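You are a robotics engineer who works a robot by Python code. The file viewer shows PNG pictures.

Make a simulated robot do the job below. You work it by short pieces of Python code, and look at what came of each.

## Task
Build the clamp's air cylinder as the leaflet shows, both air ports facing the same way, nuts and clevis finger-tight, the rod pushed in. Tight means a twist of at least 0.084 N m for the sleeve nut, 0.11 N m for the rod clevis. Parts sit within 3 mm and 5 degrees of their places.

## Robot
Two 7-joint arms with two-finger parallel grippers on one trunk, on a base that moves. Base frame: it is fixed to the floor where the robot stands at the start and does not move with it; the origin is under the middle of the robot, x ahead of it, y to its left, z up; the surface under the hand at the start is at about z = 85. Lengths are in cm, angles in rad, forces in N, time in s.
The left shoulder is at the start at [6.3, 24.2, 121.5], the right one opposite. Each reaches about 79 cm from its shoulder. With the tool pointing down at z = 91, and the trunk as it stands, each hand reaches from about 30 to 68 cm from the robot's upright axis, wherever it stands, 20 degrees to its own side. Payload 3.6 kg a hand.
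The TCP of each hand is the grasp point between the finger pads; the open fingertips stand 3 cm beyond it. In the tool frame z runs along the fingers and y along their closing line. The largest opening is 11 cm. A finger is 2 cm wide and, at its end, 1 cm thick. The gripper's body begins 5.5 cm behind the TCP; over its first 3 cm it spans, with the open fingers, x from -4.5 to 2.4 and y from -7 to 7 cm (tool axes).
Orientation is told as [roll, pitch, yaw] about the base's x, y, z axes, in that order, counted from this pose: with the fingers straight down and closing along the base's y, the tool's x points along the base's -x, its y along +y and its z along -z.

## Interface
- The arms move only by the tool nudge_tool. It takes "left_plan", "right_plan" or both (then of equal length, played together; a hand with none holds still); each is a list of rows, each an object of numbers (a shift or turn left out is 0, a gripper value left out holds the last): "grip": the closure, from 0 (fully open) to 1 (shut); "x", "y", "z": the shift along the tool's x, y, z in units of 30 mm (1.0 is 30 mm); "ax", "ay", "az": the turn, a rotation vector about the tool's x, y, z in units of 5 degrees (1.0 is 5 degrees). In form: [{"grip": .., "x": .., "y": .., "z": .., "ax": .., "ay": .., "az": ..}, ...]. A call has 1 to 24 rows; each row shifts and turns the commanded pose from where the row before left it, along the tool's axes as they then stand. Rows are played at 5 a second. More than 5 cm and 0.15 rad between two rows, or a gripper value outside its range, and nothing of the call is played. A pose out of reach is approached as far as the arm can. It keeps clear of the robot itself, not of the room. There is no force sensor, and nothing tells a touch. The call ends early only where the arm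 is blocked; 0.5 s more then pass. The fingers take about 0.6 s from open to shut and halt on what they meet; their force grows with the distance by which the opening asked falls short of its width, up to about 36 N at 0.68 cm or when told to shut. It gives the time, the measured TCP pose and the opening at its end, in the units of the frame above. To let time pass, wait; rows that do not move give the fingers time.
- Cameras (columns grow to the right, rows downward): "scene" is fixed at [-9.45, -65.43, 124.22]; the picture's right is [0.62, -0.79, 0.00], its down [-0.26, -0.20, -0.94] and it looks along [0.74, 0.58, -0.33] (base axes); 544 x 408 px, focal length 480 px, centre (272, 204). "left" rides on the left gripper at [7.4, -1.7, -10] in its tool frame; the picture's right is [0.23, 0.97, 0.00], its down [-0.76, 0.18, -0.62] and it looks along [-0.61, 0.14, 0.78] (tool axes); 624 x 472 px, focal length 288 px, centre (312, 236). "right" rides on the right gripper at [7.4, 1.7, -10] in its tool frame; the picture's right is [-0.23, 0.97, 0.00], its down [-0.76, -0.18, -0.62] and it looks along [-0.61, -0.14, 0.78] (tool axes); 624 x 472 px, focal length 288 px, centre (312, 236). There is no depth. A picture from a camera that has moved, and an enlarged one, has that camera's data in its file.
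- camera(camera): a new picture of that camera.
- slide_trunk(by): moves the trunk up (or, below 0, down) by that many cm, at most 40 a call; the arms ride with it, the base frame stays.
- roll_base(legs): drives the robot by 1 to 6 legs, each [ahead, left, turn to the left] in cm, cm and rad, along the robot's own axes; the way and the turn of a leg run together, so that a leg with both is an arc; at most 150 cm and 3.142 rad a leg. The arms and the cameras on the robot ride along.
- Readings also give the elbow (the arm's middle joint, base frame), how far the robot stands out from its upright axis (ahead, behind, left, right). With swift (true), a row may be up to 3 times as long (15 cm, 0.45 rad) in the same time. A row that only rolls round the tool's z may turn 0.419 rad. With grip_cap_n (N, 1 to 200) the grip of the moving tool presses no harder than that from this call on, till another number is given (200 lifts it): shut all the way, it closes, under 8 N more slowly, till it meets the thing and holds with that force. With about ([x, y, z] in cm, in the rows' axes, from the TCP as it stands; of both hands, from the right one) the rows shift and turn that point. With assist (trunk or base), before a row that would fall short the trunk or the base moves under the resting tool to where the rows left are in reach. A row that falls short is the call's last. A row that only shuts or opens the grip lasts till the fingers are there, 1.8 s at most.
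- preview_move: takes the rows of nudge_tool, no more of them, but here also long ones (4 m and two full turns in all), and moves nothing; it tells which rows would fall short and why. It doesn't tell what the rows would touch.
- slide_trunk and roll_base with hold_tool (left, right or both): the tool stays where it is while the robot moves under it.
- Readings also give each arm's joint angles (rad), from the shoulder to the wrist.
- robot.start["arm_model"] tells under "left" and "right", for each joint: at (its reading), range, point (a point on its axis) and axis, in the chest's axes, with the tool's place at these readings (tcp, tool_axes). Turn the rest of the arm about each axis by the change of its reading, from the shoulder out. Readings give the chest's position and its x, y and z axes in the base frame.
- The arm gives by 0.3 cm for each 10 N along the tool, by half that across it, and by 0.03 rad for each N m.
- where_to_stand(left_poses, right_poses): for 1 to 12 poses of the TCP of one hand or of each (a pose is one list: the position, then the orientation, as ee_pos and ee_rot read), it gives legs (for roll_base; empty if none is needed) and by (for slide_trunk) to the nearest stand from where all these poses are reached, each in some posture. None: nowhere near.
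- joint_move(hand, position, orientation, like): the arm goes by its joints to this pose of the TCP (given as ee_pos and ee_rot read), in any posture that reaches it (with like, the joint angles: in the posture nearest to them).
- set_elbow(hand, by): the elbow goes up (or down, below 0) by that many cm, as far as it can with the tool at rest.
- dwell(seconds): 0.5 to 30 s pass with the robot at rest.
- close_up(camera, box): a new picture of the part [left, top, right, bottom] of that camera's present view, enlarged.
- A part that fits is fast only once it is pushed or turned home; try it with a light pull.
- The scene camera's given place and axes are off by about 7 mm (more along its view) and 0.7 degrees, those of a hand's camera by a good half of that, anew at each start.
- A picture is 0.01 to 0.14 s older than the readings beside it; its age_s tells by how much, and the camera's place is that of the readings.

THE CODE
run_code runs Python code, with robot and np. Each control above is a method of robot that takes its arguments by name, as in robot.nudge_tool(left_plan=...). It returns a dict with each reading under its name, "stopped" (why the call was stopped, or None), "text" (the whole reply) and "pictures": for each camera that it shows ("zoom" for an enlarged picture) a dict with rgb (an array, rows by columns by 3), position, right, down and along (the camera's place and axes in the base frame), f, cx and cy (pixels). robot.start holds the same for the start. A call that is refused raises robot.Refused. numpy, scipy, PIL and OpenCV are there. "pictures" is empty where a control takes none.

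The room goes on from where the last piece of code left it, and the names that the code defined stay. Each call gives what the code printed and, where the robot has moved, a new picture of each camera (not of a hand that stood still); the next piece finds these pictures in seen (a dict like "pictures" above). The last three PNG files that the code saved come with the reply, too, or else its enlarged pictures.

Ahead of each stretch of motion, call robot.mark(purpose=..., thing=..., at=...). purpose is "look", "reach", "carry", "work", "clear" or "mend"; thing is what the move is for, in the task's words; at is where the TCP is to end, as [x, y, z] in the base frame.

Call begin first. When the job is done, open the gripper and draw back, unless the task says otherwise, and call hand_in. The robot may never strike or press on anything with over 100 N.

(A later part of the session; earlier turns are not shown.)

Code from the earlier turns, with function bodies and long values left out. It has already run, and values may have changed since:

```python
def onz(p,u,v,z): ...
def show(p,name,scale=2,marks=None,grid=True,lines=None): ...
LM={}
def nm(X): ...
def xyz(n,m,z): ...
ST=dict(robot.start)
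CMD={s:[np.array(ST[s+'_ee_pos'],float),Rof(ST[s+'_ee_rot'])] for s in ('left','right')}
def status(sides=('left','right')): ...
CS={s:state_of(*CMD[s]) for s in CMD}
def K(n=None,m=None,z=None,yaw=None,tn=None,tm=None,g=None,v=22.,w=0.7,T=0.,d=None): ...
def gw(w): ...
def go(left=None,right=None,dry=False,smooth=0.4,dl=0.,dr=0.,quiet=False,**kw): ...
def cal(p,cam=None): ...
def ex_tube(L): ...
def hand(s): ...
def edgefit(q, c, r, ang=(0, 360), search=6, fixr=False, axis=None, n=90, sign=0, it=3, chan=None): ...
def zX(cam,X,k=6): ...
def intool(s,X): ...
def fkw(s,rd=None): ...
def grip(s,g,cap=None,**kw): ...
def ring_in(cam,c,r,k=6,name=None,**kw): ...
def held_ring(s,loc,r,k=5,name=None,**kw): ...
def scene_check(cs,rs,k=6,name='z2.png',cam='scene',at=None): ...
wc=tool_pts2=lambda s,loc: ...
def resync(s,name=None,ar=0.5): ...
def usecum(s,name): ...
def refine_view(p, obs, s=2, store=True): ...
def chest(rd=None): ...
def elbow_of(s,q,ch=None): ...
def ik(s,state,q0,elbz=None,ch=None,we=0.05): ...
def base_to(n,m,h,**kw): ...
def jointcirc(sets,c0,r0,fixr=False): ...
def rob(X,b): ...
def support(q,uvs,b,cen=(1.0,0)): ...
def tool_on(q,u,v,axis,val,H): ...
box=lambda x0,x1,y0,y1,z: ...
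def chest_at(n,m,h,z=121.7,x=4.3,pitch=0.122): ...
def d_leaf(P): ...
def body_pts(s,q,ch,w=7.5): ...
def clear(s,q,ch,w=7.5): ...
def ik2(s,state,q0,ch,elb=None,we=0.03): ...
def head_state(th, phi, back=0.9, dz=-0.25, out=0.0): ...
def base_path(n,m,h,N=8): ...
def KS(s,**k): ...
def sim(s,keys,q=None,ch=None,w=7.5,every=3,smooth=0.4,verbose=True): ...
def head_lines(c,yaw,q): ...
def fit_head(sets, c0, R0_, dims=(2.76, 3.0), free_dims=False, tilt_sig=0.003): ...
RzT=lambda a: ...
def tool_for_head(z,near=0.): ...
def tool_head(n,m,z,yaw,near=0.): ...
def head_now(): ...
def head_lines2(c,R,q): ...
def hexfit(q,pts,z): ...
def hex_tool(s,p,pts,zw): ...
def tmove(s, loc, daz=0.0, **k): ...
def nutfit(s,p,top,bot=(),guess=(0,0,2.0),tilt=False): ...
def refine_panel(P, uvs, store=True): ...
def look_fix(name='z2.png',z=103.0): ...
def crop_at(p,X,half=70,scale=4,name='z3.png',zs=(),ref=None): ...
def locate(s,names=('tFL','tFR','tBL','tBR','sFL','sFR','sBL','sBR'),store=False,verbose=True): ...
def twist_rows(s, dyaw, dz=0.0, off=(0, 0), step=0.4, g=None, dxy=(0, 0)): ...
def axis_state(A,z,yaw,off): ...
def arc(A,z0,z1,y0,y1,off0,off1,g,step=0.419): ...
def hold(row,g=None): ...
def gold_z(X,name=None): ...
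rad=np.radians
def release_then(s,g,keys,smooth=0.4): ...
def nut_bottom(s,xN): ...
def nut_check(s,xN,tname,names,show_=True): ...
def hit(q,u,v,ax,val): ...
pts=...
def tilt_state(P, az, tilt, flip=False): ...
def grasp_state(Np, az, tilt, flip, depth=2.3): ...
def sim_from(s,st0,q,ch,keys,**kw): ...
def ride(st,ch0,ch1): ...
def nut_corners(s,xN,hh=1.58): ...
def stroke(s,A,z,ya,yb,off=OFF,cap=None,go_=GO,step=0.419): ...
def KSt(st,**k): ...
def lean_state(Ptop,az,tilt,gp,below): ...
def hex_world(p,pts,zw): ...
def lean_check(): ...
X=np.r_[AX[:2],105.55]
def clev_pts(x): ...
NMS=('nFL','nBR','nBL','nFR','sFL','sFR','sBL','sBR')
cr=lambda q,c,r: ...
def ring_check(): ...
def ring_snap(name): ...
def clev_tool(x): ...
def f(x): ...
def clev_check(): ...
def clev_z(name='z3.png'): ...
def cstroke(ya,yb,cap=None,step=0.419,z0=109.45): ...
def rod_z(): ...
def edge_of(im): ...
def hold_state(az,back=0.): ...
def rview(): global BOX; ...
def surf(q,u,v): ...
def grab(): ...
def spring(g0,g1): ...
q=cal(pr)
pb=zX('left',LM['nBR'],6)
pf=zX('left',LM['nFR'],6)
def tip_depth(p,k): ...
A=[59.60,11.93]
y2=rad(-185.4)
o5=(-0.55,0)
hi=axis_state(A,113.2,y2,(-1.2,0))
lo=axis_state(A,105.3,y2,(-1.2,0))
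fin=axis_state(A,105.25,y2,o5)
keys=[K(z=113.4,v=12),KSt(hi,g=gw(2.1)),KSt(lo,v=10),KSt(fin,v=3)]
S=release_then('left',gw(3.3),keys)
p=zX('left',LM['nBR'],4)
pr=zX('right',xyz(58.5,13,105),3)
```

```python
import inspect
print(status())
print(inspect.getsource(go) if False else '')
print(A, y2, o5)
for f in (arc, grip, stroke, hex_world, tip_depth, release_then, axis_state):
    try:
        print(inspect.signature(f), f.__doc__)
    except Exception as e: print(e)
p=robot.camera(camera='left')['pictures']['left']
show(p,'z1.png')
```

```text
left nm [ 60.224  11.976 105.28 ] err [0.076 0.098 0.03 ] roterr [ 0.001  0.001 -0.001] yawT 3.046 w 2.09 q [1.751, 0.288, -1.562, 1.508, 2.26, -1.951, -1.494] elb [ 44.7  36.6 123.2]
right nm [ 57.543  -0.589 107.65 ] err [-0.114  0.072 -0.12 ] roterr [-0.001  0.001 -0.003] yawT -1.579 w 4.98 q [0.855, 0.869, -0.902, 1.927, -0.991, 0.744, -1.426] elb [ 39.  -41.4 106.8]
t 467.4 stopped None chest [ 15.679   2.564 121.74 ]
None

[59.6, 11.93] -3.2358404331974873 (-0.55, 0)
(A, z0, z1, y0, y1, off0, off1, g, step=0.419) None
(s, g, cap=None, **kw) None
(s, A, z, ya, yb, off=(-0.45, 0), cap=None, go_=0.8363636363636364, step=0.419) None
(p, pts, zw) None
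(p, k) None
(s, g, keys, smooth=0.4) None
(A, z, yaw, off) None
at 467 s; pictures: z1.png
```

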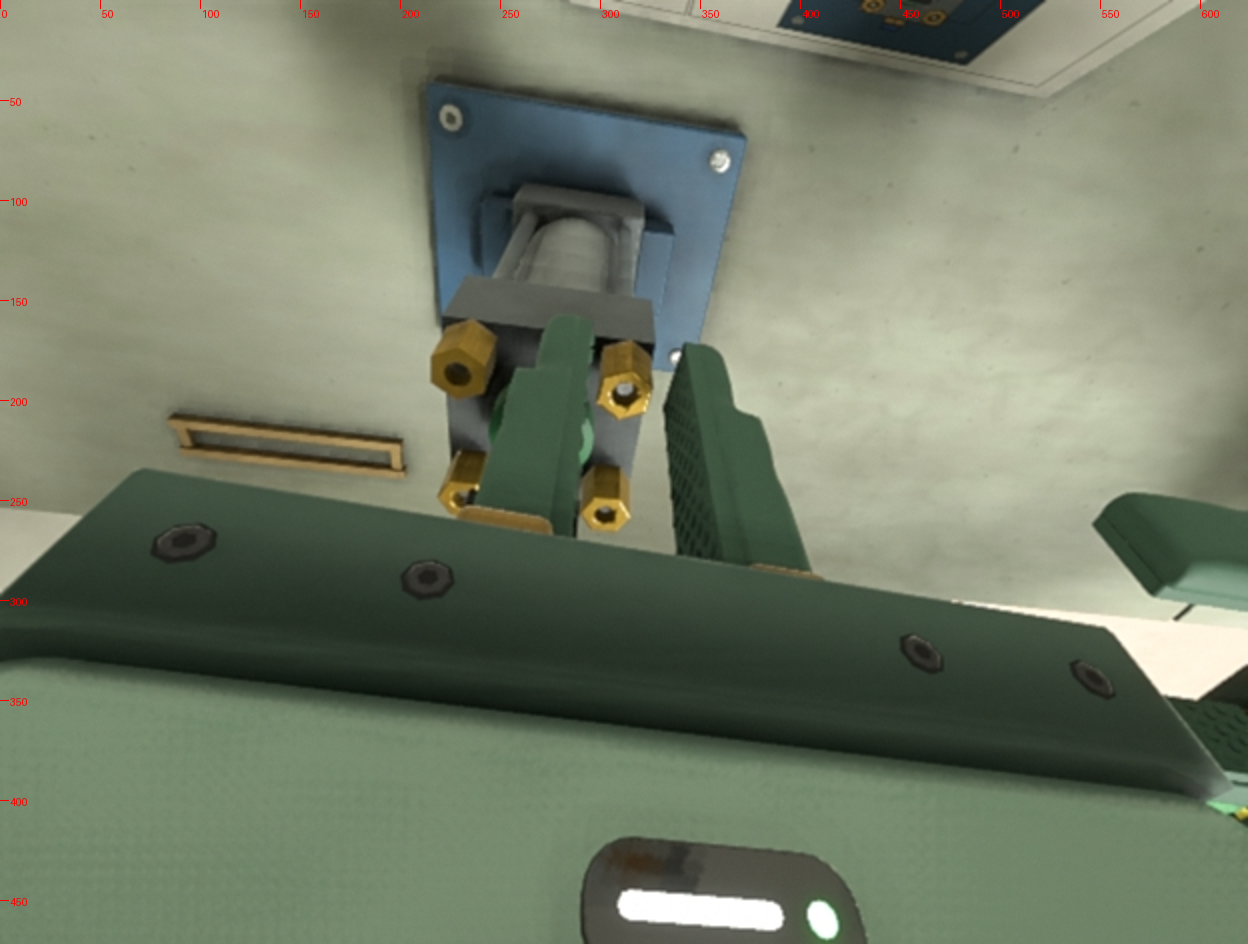

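```python
pA=robot.camera(camera='left')['pictures']['left']
robot.mark(purpose='work',thing='sleeve nut',at=list(map(float,xyz(60.15,11.9,105.25))))
r=grip('left',1.0,cap=24)
print(status())
pB=robot.camera(camera='left')['pictures']['left']
arr=np.array(arc(A,105.25,105.25,y2,y2-rad(42),o5,o5,1.0,step=0.2))
print(arr)
r=go(left=arr)
print(status())
pC=robot.camera(camera='left')['pictures']['left']
zz=robot.close_up(camera='left',box=[250,130,400,245])['pictures']['zoom']
show(pB,'z1.png'); show(pC,'z2.png')
from PIL import Image
Image.fromarray(zz['rgb']).save('z3.png')
```

```text
grip left 1.22 t 468.3 None
left nm [ 60.252  12.057 105.27 ] err [0.104 0.179 0.02 ] roterr [0.    0.001 0.001] yawT 3.048 w 1.22 q [1.751, 0.288, -1.56, 1.508, 2.262, -1.951, -1.496] elb [ 44.7  36.6 123.2]
right nm [ 57.549  -0.608 107.65 ] err [-0.108  0.053 -0.12 ] roterr [-0.001  0.001 -0.003] yawT -1.579 w 4.98 q [0.855, 0.869, -0.902, 1.927, -0.991, 0.744, -1.426] elb [ 39.  -41.4 106.8]
t 468.3 stopped None chest [ 15.688   2.535 121.74 ]
None
[[ 60.129  11.779 105.25    0.      0.     -3.419   1.   ]
 [ 60.093  11.685 105.25    0.      0.     -3.602   1.   ]
 [ 60.04   11.6   105.25    0.      0.     -3.786   1.   ]
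 [ 59.972  11.525 105.25    0.      0.     -3.969   1.   ]]
>> ["left joints allow a turn about the tool's z of: [1.222, -5.934]"]
left nm [ 59.989  11.645 105.35 ] err [0.016 0.12  0.1  ] roterr [-0.001 -0.     0.006] yawT 2.32 w 1.26 q [1.649, 0.276, -1.421, 1.513, 2.241, -2.108, -2.128] elb [ 44.7  35.9 120.6]
t 469.6 stopped None chest [ 15.682   2.554 121.74 ]
left nm [ 59.989  11.645 105.35 ] err [0.016 0.12  0.1  ] roterr [-0.001 -0.     0.006] yawT 2.32 w 1.26 q [1.649, 0.276, -1.421, 1.513, 2.241, -2.108, -2.128] elb [ 44.7  35.9 120.6]
right nm [ 57.543  -0.589 107.65 ] err [-0.114  0.072 -0.12 ] roterr [ 0.     0.    -0.002] yawT -1.575 w 4.98 q [0.855, 0.869, -0.902, 1.927, -0.991, 0.744, -1.426] elb [ 39.  -41.4 106.8]
t 469.6 stopped None chest [ 15.682   2.554 121.74 ]
None
at 470 s; pictures: scene, left, z1.png, z2.png, z3.png
```

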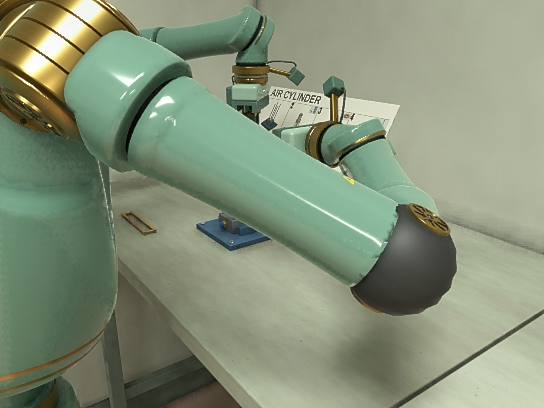

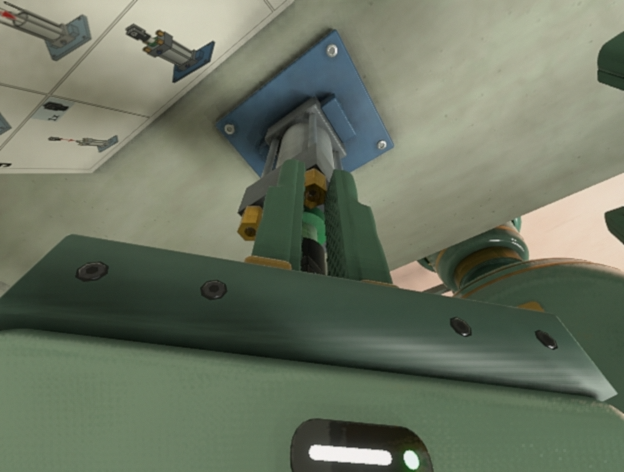

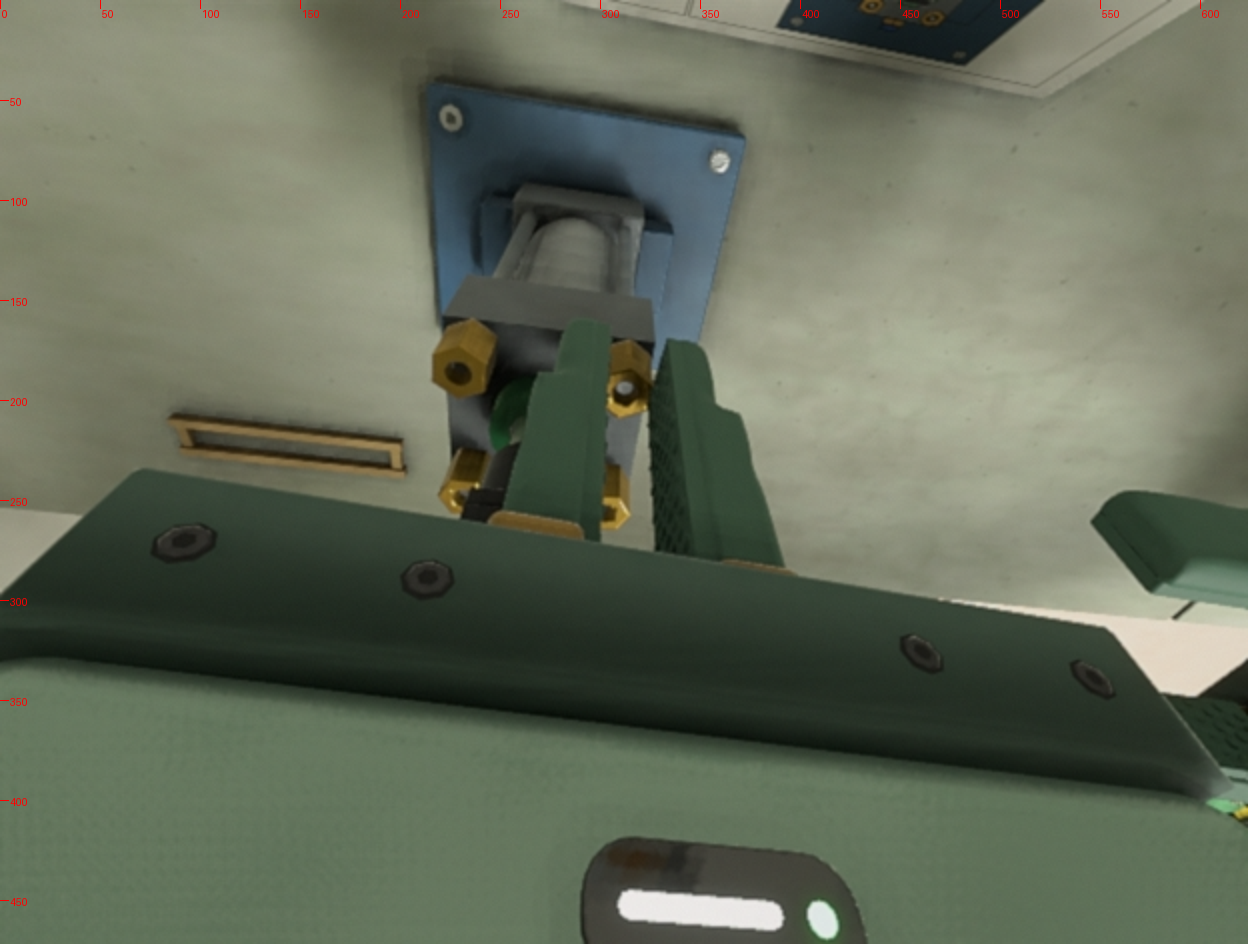

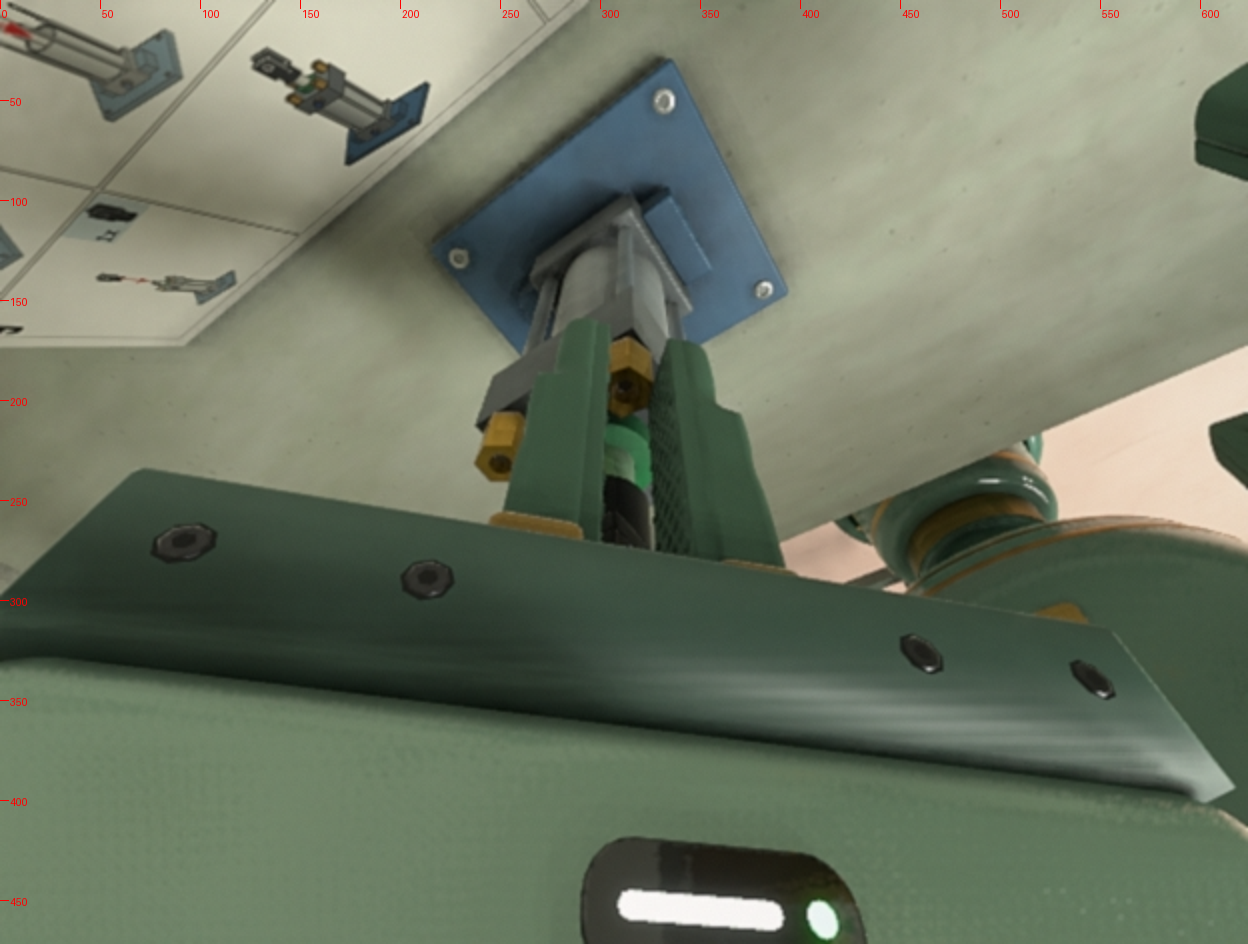

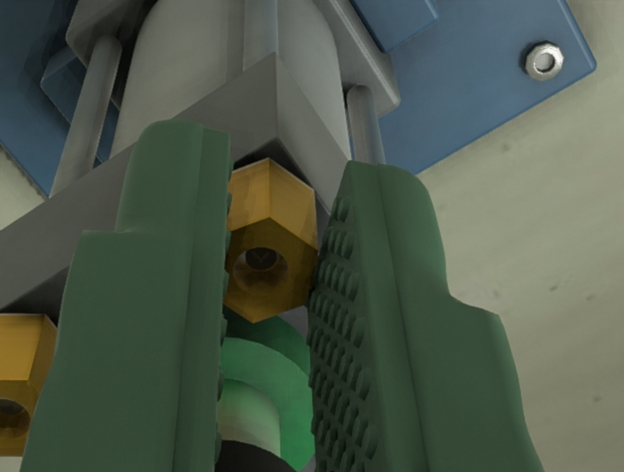

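```python
zz=robot.close_up(camera='left',box=[280,155,350,220])['pictures']['zoom']
show(zz,'z1.png')
print(zz['rgb'].shape, zz['f'], zz['cx'], zz['cy'])
import dis
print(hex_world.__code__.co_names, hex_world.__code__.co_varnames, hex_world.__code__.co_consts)
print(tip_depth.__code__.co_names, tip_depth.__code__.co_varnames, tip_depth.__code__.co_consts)
```

```text
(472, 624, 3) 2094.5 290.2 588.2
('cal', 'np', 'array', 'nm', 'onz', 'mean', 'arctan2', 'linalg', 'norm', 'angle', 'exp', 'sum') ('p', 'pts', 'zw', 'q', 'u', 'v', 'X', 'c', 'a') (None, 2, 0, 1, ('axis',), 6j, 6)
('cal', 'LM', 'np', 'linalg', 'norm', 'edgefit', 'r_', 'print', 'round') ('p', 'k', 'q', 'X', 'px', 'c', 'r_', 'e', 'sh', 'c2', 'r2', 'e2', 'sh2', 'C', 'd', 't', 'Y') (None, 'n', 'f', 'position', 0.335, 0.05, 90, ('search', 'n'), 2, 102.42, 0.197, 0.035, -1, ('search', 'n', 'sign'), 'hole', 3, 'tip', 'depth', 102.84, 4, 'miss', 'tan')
at 470 s; pictures: z1.png
```

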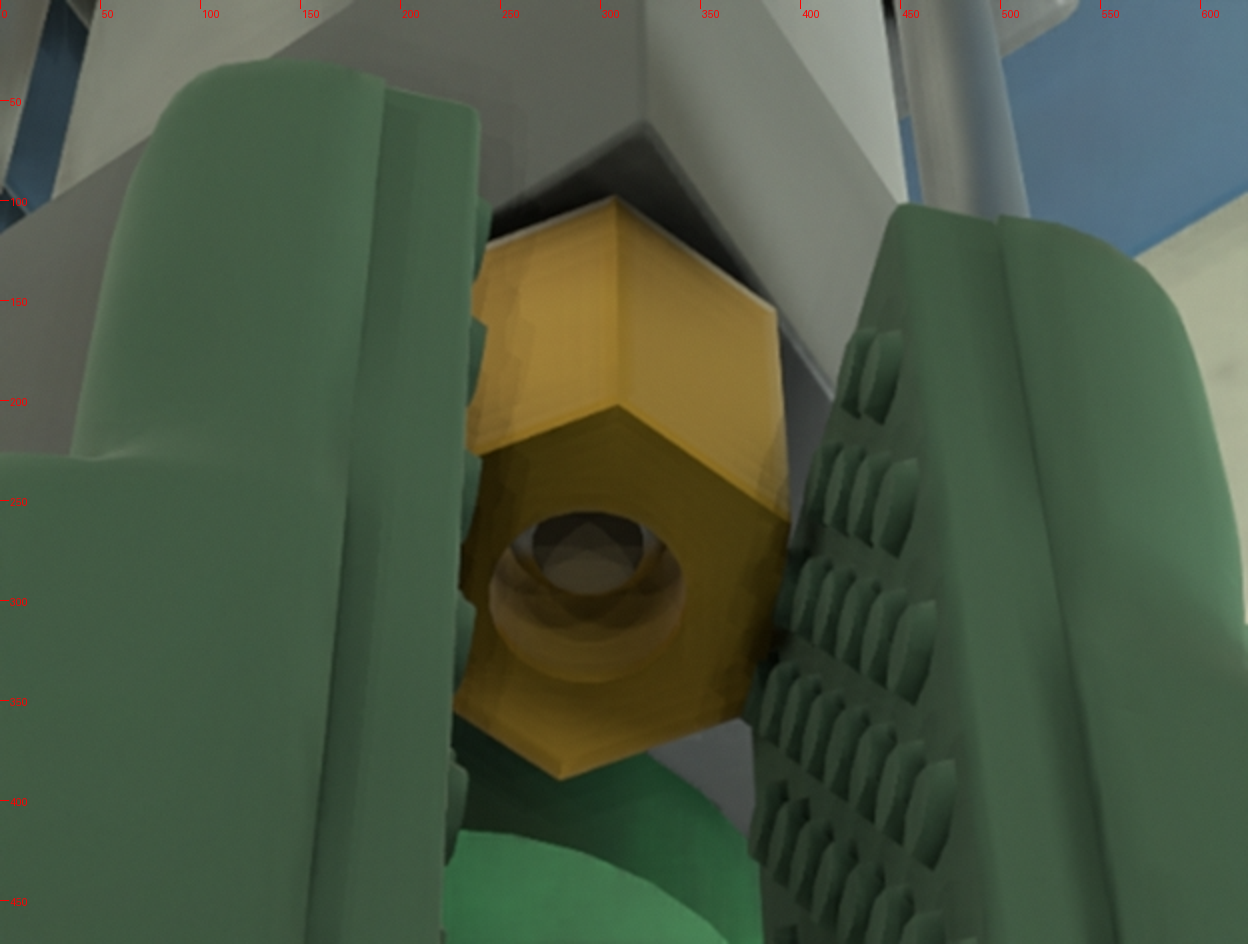

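```python
q=cal(zz)
pts=[(309.5,202),(395,260.5),(370,358.5),(281,389)]
X=np.array([nm(onz(q,u,v,102.82))[:2] for u,v in pts])
print(X)
for i,j in ((0,1),(1,2),(2,3),(0,3)):
    d=X[j]-X[i]; print(i,j,np.linalg.norm(d).round(3),(np.degrees(np.arctan2(d[1],d[0]))%60).round(1))
print('hand yaw mod 60', np.degrees(2.32)%60, 'before',np.degrees(3.048)%60)
```

```text
Traceback (most recent call last):
  File "code181", line 1, in <module>
    q=cal(zz)
  File "code24", line 40, in cal
    cam=cam or p['cam']; p['cam']=cam; k=vkey(p)
               ~^^^^^^^
KeyError: 'cam'
at 470 s; pictures: none, as the robot has not moved
```

```python
q=cal(zz,'left')
X=np.array([nm(onz(q,u,v,102.82))[:2] for u,v in pts])
print(X)
for i,j in ((0,1),(1,2),(2,3),(0,3)):
    d=X[j]-X[i]; print(i,j,np.linalg.norm(d).round(3),(np.degrees(np.arctan2(d[1],d[0]))%60).round(1))
print('hand yaw mod 60', np.degrees(2.32)%60, 'before',np.degrees(3.048)%60)
```

```text
[[61.196 11.503]
 [60.508 10.569]
 [59.662 10.134]
 [59.552 10.626]
 [60.262 11.624]
 [61.047 12.071]]
0 1 1.161 53.6
1 2 0.951 27.2
2 3 0.504 42.5
0 3 1.863 28.1
hand yaw mod 60 12.926208470350986 before 54.63753595587491
at 470 s; pictures: none, as the robot has not moved
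```

```python
pts=[(309.5,202),(395,260.5),(370,358.5),(281,389)]
X=np.array([nm(onz(q,u,v,102.82))[:2] for u,v in pts])
print(X)
for i,j in ((0,1),(1,2),(2,3),(0,3)):
    d=X[j]-X[i]; print(i,j,np.linalg.norm(d).round(3),(np.degrees(np.arctan2(d[1],d[0]))%60).round(1))
print('hand yaw mod 60', np.degrees(2.32)%60, 'before',np.degrees(3.048)%60)
```

```text
[[60.234 11.503]
 [59.544 11.268]
 [58.983 11.829]
 [59.122 12.488]]
0 1 0.729 18.8
1 2 0.793 15.0
2 3 0.673 18.1
0 3 1.485 18.5
hand yaw mod 60 12.926208470350986 before 54.63753595587491
at 470 s; pictures: none, as the robot has not moved
```

```python
y3=y2-rad(42)
arr=np.array(arc(A,105.25,105.25,y3,y3-rad(26),o5,o5,1.0,step=0.16))
r=go(left=arr)
zz=robot.close_up(camera='left',box=[280,155,350,220])['pictures']['zoom']
show(zz,'z1.png')
```

```text
>> ["left joints allow a turn about the tool's z of: [0.873, -6.283]"]
left nm [ 59.717  11.648 105.31 ] err [-0.041  0.245  0.06 ] roterr [ 0.002 -0.007  0.002] yawT 1.863 w 1.4 q [1.588, 0.267, -1.339, 1.529, 2.236, -2.211, -2.517] elb [ 44.7  35.6 119.2]
t 470.7 stopped None chest [ 15.68    2.595 121.74 ]
at 471 s; pictures: scene, left, z1.png
```

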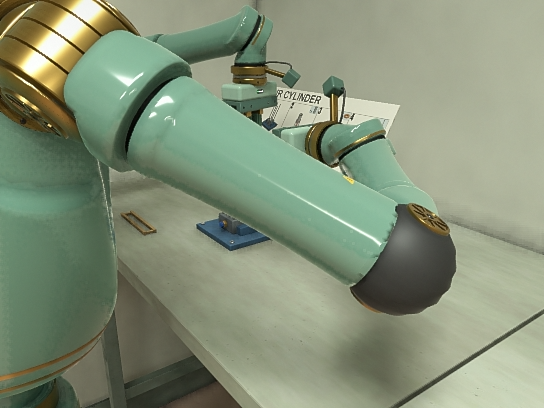

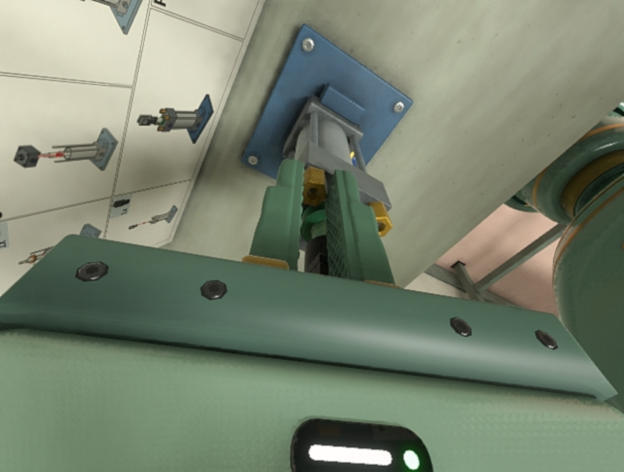

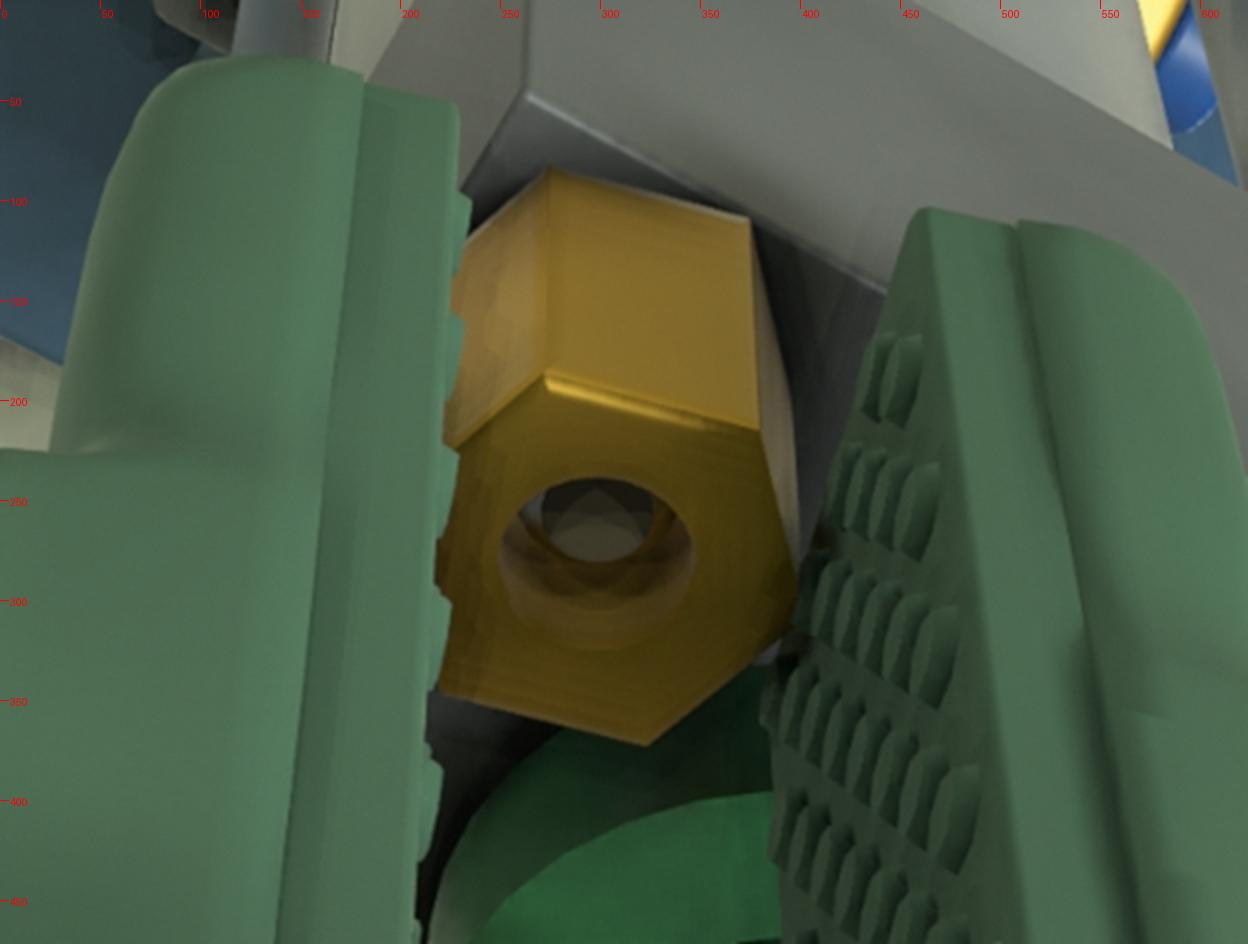

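```python
q=cal(zz,'left')
pts=[(273,186.5),(380,215),(324,372.5),(219,346)]
X=np.array([nm(onz(q,u,v,102.82))[:2] for u,v in pts])
print(X)
for i,j in ((0,1),(2,3),(0,2),(1,3)):
    d=X[j]-X[i]; print(i,j,np.linalg.norm(d).round(3),(np.degrees(np.arctan2(d[1],d[0]))%60).round(1))
print('hand yaw mod 60', np.degrees(1.863)%60)
```

```text
[[60.141 11.442]
 [59.421 11.269]
 [59.118 12.524]
 [59.86  12.703]]
0 1 0.74 13.5
2 3 0.764 13.5
0 2 1.489 13.4
1 3 1.5 13.0
hand yaw mod 60 46.74203723287236
at 471 s; pictures: none, as the robot has not moved
```

```python
RODc=np.array([57.557,14.035])
def ss(x):
    x=np.clip(x,0,1); return x*x*(3-2*x)
def orbit(s0,s1,g,rmid=4.3,zmid=106.7,N=None,turn=None):
    s0=np.array(s0,float); s1=np.array(s1,float)
    d0=s0[:2]-RODc; d1=s1[:2]-RODc
    r0,r1=np.linalg.norm(d0),np.linalg.norm(d1)
    p0,p1=np.arctan2(d0[1],d0[0]),np.arctan2(d1[1],d1[0])
    dp=(p1-p0+np.pi)%(2*np.pi)-np.pi if turn is None else turn+((p1-p0-turn+np.pi)%(2*np.pi)-np.pi)
    dy=s1[5]-s0[5]
    N=N or int(np.ceil(abs(dy)/0.135))+3
    w=np.ones(N); w[0]=0.15; w[1]=0.6; w[-2]=0.6; w[-1]=0.15
    u=np.cumsum(w)/w.sum()
    out=[]
    for i,x in enumerate(u):
        b=min(ss((i+1)/2.0),ss((N-1-i)/2.5))
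        r=(r0+(r1-r0)*x)*(1-b)+rmid*b
        z=(s0[2]+(s1[2]-s0[2])*x)*(1-b)+zmid*b
        ph=p0+dp*x
        out.append([RODc[0]+r*np.cos(ph),RODc[1]+r*np.sin(ph),z,0,0,s0[5]+dy*x,g])
    return np.array(out)
ABL=[59.62,16.03]; yb=rad(-123)
s1=axis_state(ABL,105.25,yb,o5)
print(CS['left'],s1)
arr=orbit(CS['left'],s1,gw(2.1))
print(arr.round(2), np.diff(arr[:,5]).max())
```

```text
[ 59.757  11.403 105.25    0.      0.     -4.423] [ 59.92   16.491 105.25    0.      0.     -2.147]
[[ 60.08  11.11 105.98   0.     0.    -4.4    0.81]
 [ 60.54  10.94 106.7    0.     0.    -4.33   0.81]
 [ 60.83  11.24 106.7    0.     0.    -4.2    0.81]
 [ 61.08  11.57 106.7    0.     0.    -4.07   0.81]
 [ 61.3   11.92 106.7    0.     0.    -3.93   0.81]
 [ 61.49  12.29 106.7    0.     0.    -3.8    0.81]
 [ 61.63  12.67 106.7    0.     0.    -3.67   0.81]
 [ 61.75  13.07 106.7    0.     0.    -3.54   0.81]
 [ 61.82  13.47 106.7    0.     0.    -3.41   0.81]
 [ 61.85  13.89 106.7    0.     0.    -3.28   0.81]
 [ 61.85  14.3  106.7    0.     0.    -3.15   0.81]
 [ 61.8   14.71 106.7    0.     0.    -3.02   0.81]
 [ 61.72  15.11 106.7    0.     0.    -2.89   0.81]
 [ 61.6   15.51 106.7    0.     0.    -2.76   0.81]
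 [ 61.44  15.89 106.7    0.     0.    -2.63   0.81]
 [ 61.24  16.25 106.7    0.     0.    -2.5    0.81]
 [ 61.01  16.59 106.7    0.     0.    -2.37   0.81]
 [ 60.68  16.85 106.55   0.     0.    -2.24   0.81]
 [ 60.18  16.68 105.76   0.     0.    -2.17   0.81]
 [ 59.92  16.49 105.25   0.     0.    -2.15   0.81]] 0.13005196254860607
at 471 s; pictures: none, as the robot has not moved
```

```python
robot.mark(purpose='reach',thing='sleeve nut',at=list(map(float,xyz(*s1[:3]))))
arr2=np.vstack([np.r_[CS['left'],gw(2.1)],arr])
r=go(left=arr2)
zz=robot.close_up(camera='left',box=[250,130,400,245])['pictures']['zoom']
show(zz,'z1.png')
```

```text
>> ["left joints allow a turn about the tool's z of: [2.967, -4.189]"]
left nm [ 60.044  16.617 105.25 ] err [0.125 0.126 0.   ] roterr [-0.001 -0.003  0.003] yawT -2.144 w 2.11 q [1.899, 0.407, -1.768, 1.585, 2.295, -1.749, -0.574] elb [ 42.7  40.  127.3]
t 475.5 stopped None chest [ 15.686   2.576 121.74 ]
at 476 s; pictures: scene, left, z1.png
```

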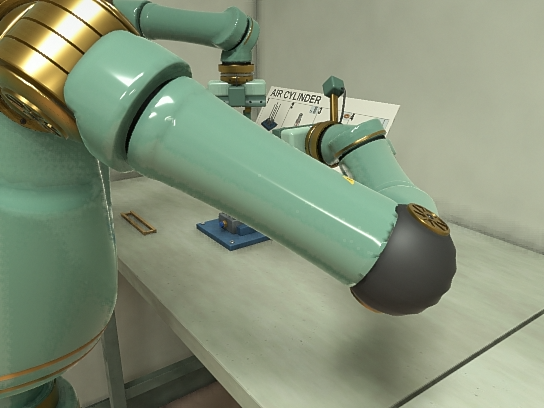

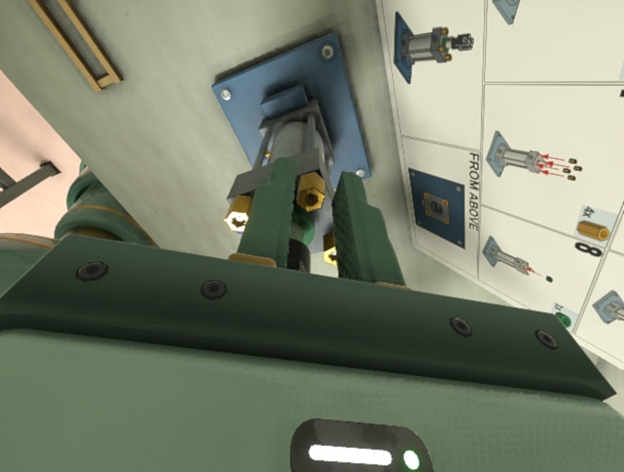

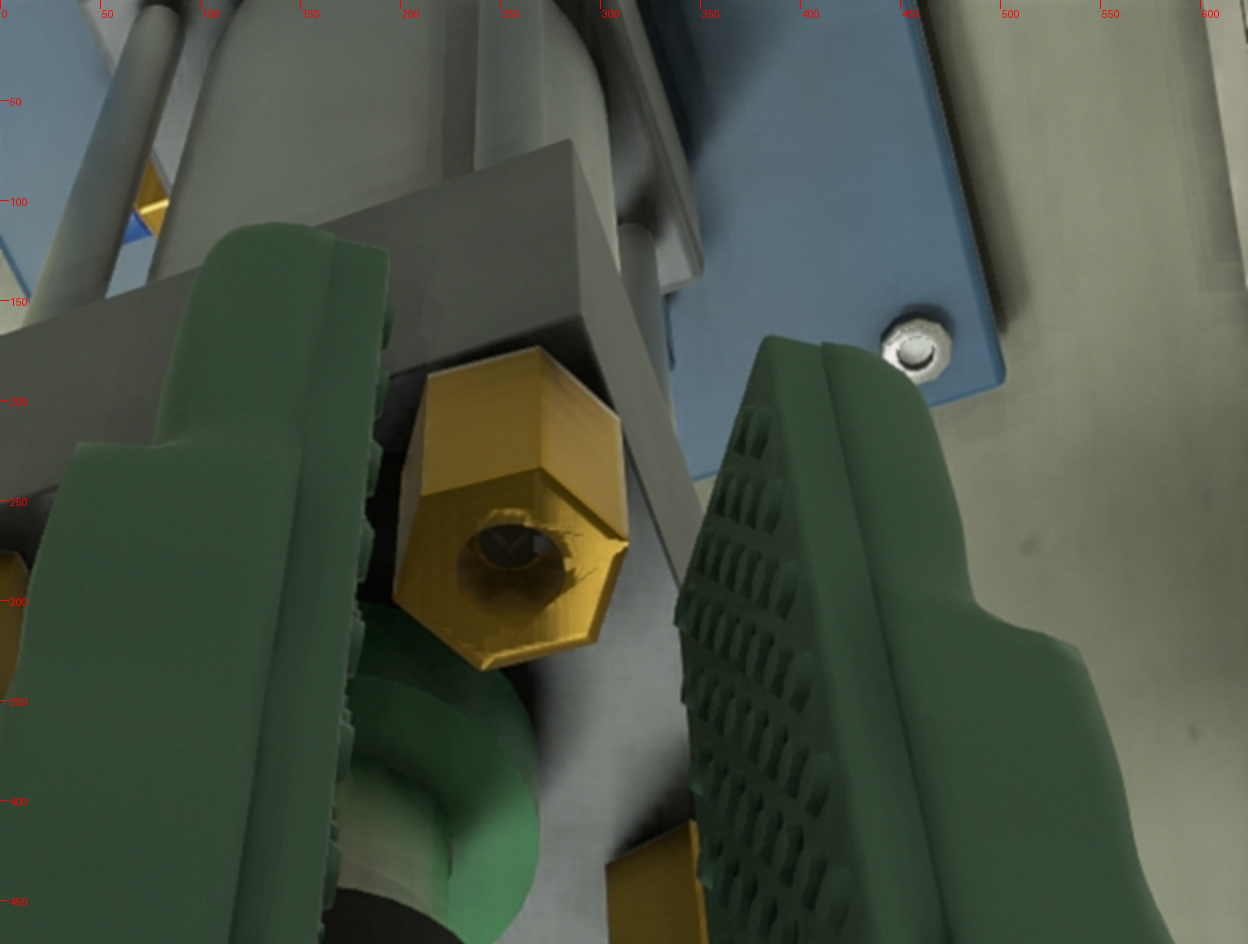

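```python
def nut_meas(zz,pts,side='left'):
    q=cal(zz,side)
    Xw=np.array([onz(q,u,v,102.82) for u,v in pts])
    X=np.array([nm(x)[:2] for x in Xw])
    n=len(X)
    ang=[]
    for i in range(n):
        j=(i+1)%n
        d=X[j]-X[i]
        if 0.6<np.linalg.norm(d)<0.9: ang.append(np.arctan2(d[1],d[0]))
    a=np.degrees(np.angle(np.exp(6j*np.array(ang)).sum())/6)%60
    print('corners',X.round(2).tolist(),'centre',X.mean(0).round(3),'angle',round(a,1),[round(np.degrees(x)%60,1) for x in ang])
    return Xw,X,a
pts=[(270,234),(314,271.5),(298,322),(241,335),(196.5,299),(211,248.5)]
Xw,X,a=nut_meas(zz,pts)
st=ST['left'] if 'left' in ST else None
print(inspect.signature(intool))
try: print(intool('left',Xw.mean(0)))
except Exception as e: print('err',e)
```

```text
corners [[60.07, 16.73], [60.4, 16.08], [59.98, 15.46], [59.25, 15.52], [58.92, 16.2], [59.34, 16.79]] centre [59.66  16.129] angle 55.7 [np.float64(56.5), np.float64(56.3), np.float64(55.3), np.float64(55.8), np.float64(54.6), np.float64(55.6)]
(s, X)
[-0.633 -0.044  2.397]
at 476 s; pictures: none, as the robot has not moved
```

```python
def A_from(state,off):
    s0=axis_state([0,0],state[2],state[5],off)
    return np.array(state[:2])-s0[:2]
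oB=(-0.62,-0.03); AB=A_from(CS['left'],oB); print(AB)
arr=np.array(arc(AB,105.25,105.25,yb,yb-rad(45),oB,oB,1.0,step=0.2))
robot.mark(purpose='work',thing='sleeve nut',at=list(map(float,xyz(*arr[-1,:3]))))
r=go(left=np.vstack([np.r_[CS['left'],1.0],arr]),grip_cap_n=16)
zz=robot.close_up(camera='left',box=[280,155,350,220])['pictures']['zoom']
show(zz,'z1.png')
```

```text
[59.557 15.988]
>> ["left joints allow a turn about the tool's z of: [2.269, -4.887]"]
left nm [ 60.708  16.209 105.14 ] err [ 0.538  0.122 -0.11 ] roterr [-0.001 -0.014  0.004] yawT 3.355 w 1.25 q [1.791, 0.4, -1.621, 1.56, 2.251, -1.888, -1.283] elb [ 43.1  39.7 124.5]
t 477.8 stopped None chest [ 15.824   2.429 121.89 ]
at 478 s; pictures: scene, left, z1.png
```

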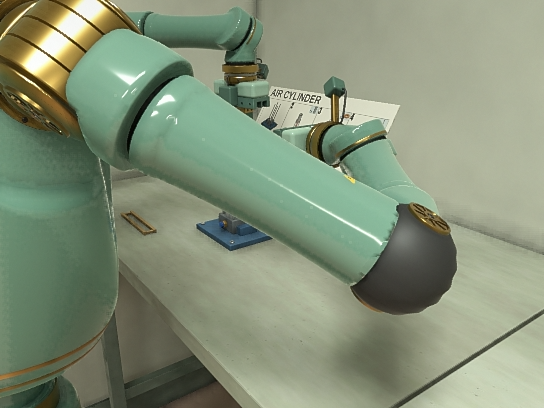

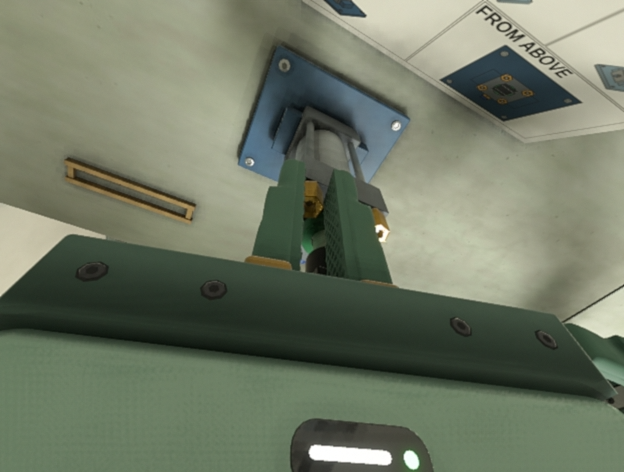

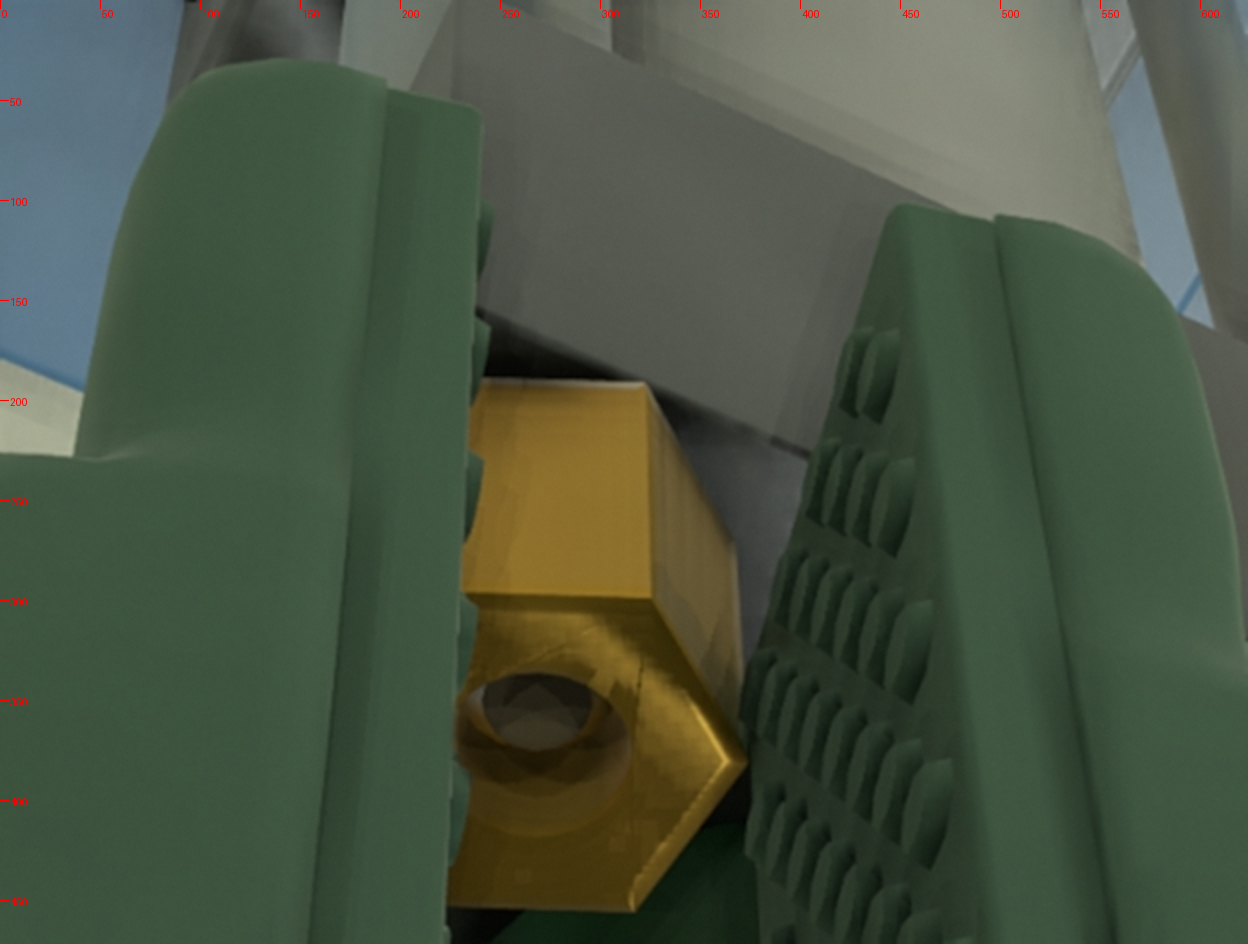

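```python
pts=[(240,297),(326,299),(373,381),(317,455.5),(230,454.5)]
Xw,X,a=nut_meas(zz,pts)
print(status())
```

```text
corners [[60.16, 16.61], [60.4, 16.07], [59.95, 15.49], [59.22, 15.57], [58.96, 16.14]] centre [59.737 15.977] angle 53.6 [np.float64(52.5), np.float64(53.7), np.float64(54.5)]
left nm [ 60.708  16.209 105.14 ] err [ 0.538  0.122 -0.11 ] roterr [-0.001 -0.014  0.004] yawT 3.355 w 1.25 q [1.791, 0.4, -1.621, 1.56, 2.251, -1.888, -1.283] elb [ 43.1  39.7 124.5]
right nm [ 57.69   -0.451 107.56 ] err [ 0.033  0.21  -0.21 ] roterr [-0.     0.002 -0.003] yawT -1.601 w 4.98 q [0.852, 0.867, -0.902, 1.923, -0.99, 0.745, -1.431] elb [ 38.8 -41.4 106.6]
t 477.8 stopped None chest [ 15.824   2.429 121.89 ]
None
at 478 s; pictures: none, as the robot has not moved
```

```python
AFL=[55.46,16.05]; yf=rad(-31); oF=(-0.5,0)
s1=axis_state(AFL,105.25,yf,oF)
arr=orbit(CS['left'],s1,gw(2.1))
arr2=np.vstack([np.r_[CS['left'],gw(2.1)],arr])
print(arr2.round(2))
print(go(left=arr2,dry=True))
```

```text
[[ 60.17  16.09 105.25   0.     0.    -2.93   0.81]
 [ 60.52  16.43 105.98   0.     0.    -2.91   0.81]
 [ 60.74  16.92 106.7    0.     0.    -2.84   0.81]
 [ 60.46  17.21 106.7    0.     0.    -2.71   0.81]
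 [ 60.14  17.47 106.7    0.     0.    -2.58   0.81]
 [ 59.81  17.7  106.7    0.     0.    -2.45   0.81]
 [ 59.46  17.89 106.7    0.     0.    -2.32   0.81]
 [ 59.08  18.05 106.7    0.     0.    -2.19   0.81]
 [ 58.7   18.18 106.7    0.     0.    -2.06   0.81]
 [ 58.3   18.27 106.7    0.     0.    -1.93   0.81]
 [ 57.9   18.32 106.7    0.     0.    -1.8    0.81]
 [ 57.5   18.33 106.7    0.     0.    -1.67   0.81]
 [ 57.09  18.31 106.7    0.     0.    -1.54   0.81]
 [ 56.69  18.25 106.7    0.     0.    -1.41   0.81]
 [ 56.3   18.15 106.7    0.     0.    -1.28   0.81]
 [ 55.92  18.01 106.7    0.     0.    -1.15   0.81]
 [ 55.55  17.84 106.7    0.     0.    -1.03   0.81]
 [ 55.2   17.63 106.7    0.     0.    -0.9    0.81]
 [ 54.88  17.4  106.7    0.     0.    -0.77   0.81]
 [ 54.64  17.06 106.55   0.     0.    -0.64   0.81]
 [ 54.83  16.56 105.76   0.     0.    -0.56   0.81]
 [ 55.03  16.31 105.25   0.     0.    -0.54   0.81]]
rows 22 every row is in reach
{'stopped': None, 'text': 'every row is in reach', 'every row is in reach': '', 'pictures': {}}
at 478 s; pictures: scene
```

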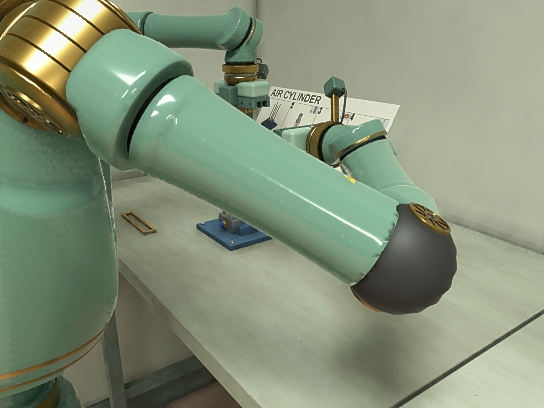

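```python
robot.mark(purpose='reach',thing='sleeve nut',at=list(map(float,xyz(*s1[:3]))))
r=go(left=arr2)
zz=robot.close_up(camera='left',box=[250,130,400,245])['pictures']['zoom']
show(zz,'z1.png')
```

```text
>> ["left joints allow a turn about the tool's z of: [4.887, -2.443]"]
left nm [ 55.051  16.5   105.54 ] err [0.019 0.192 0.29 ] roterr [0.    0.004 0.001] yawT -0.54 w 2.12 q [2.215, 0.375, -2.131, 1.813, 2.384, -1.36, 0.932] elb [ 40.1  39.2 135.2]
t 482.9 stopped None chest [ 15.679   2.637 121.63 ]
at 483 s; pictures: scene, left, z1.png
```

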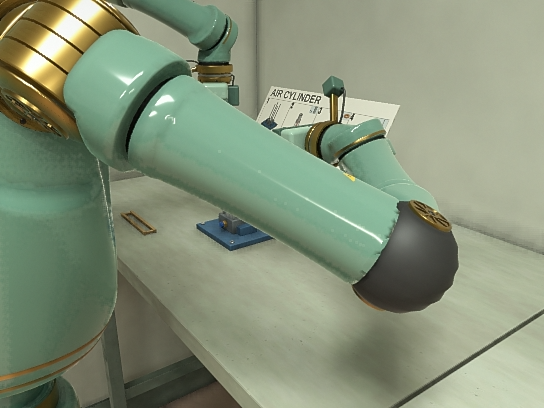

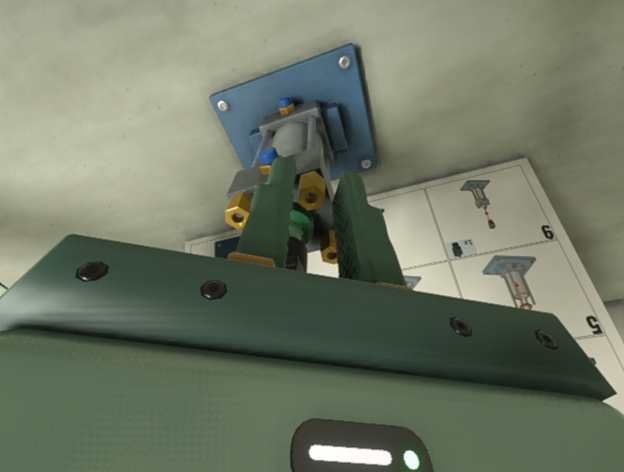

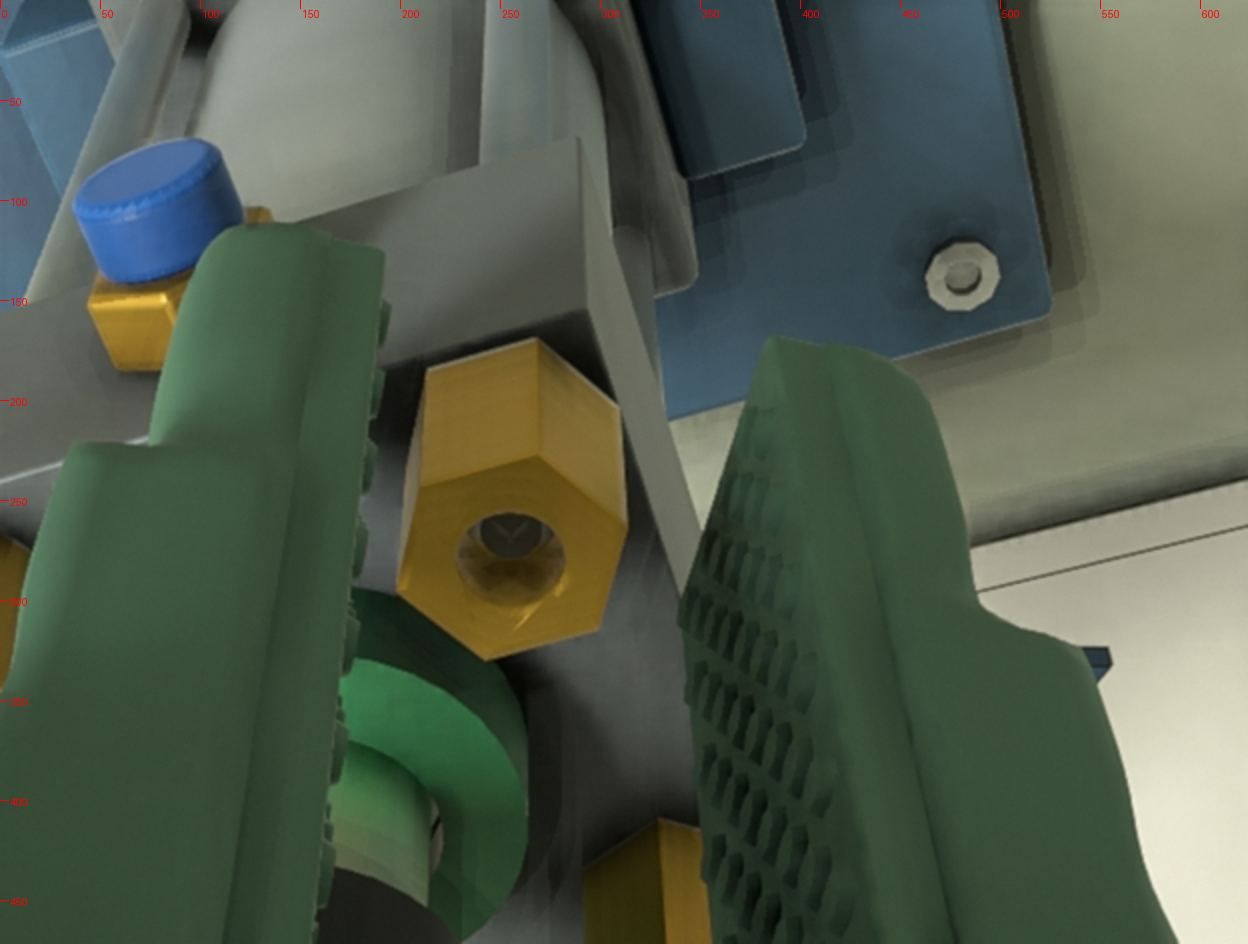

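```python
pts=[(269,228),(314,262),(300,314.5),(243,330),(198,296),(209,243.5)]
Xw,X,a=nut_meas(zz,pts)
print(intool('left',Xw.mean(0)))
d=[np.linalg.norm(X[i]-X[i+3]) for i in range(3)]; print(d)
print(status())
```

```text
corners [[54.92, 16.47], [55.53, 16.86], [56.2, 16.48], [56.2, 15.72], [55.55, 15.34], [54.9, 15.72]] centre [55.548 16.098] angle 30.3 [np.float64(32.1), np.float64(30.6), np.float64(30.2), np.float64(30.1), np.float64(30.2), np.float64(28.5)]
[-0.693 -0.026  2.641]
[np.float64(1.4896433840693992), np.float64(1.5122522795172495), np.float64(1.5071276247137475)]
left nm [ 55.051  16.5   105.54 ] err [0.019 0.192 0.29 ] roterr [0.    0.004 0.001] yawT -0.54 w 2.12 q [2.215, 0.375, -2.131, 1.813, 2.384, -1.36, 0.932] elb [ 40.1  39.2 135.2]
right nm [ 57.66   -0.491 107.68 ] err [ 0.003  0.17  -0.09 ] roterr [-0.003  0.001 -0.003] yawT -1.575 w 4.98 q [0.867, 0.876, -0.92, 1.929, -0.97, 0.733, -1.436] elb [ 38.7 -42.  106.8]
t 482.9 stopped None chest [ 15.679   2.637 121.63 ]
None
at 483 s; pictures: none, as the robot has not moved
```

```python
AF=A_from(CS['left'],(-0.69,-0.026)); print(AF)
zF=105.0
s0=axis_state(AF,zF,yf,oF)
arr=np.array(arc(AF,zF,zF,yf,yf-rad(28),oF,oF,1.0,step=0.2))
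robot.mark(purpose='work',thing='sleeve nut',at=list(map(float,xyz(*arr[-1,:3]))))
r=go(left=np.vstack([np.r_[s0,gw(2.1)],np.r_[s0,1.0],arr]),grip_cap_n=16)
zz=robot.close_up(camera='left',box=[280,155,350,220])['pictures']['zoom']
show(zz,'z1.png')
```

```text
[55.609 15.93 ]
>> ["left joints allow a turn about the tool's z of: [4.363, -2.967]"]
left nm [ 55.292  16.634 104.95 ] err [-0.06   0.276 -0.05 ] roterr [-0.001  0.002 -0.   ] yawT -1.03 w 1.42 q [2.119, 0.415, -2.025, 1.801, 2.332, -1.468, 0.515] elb [ 41.   40.1 132.9]
t 485.1 stopped None chest [ 15.662   2.621 121.63 ]
at 485 s; pictures: scene, left, z1.png
```

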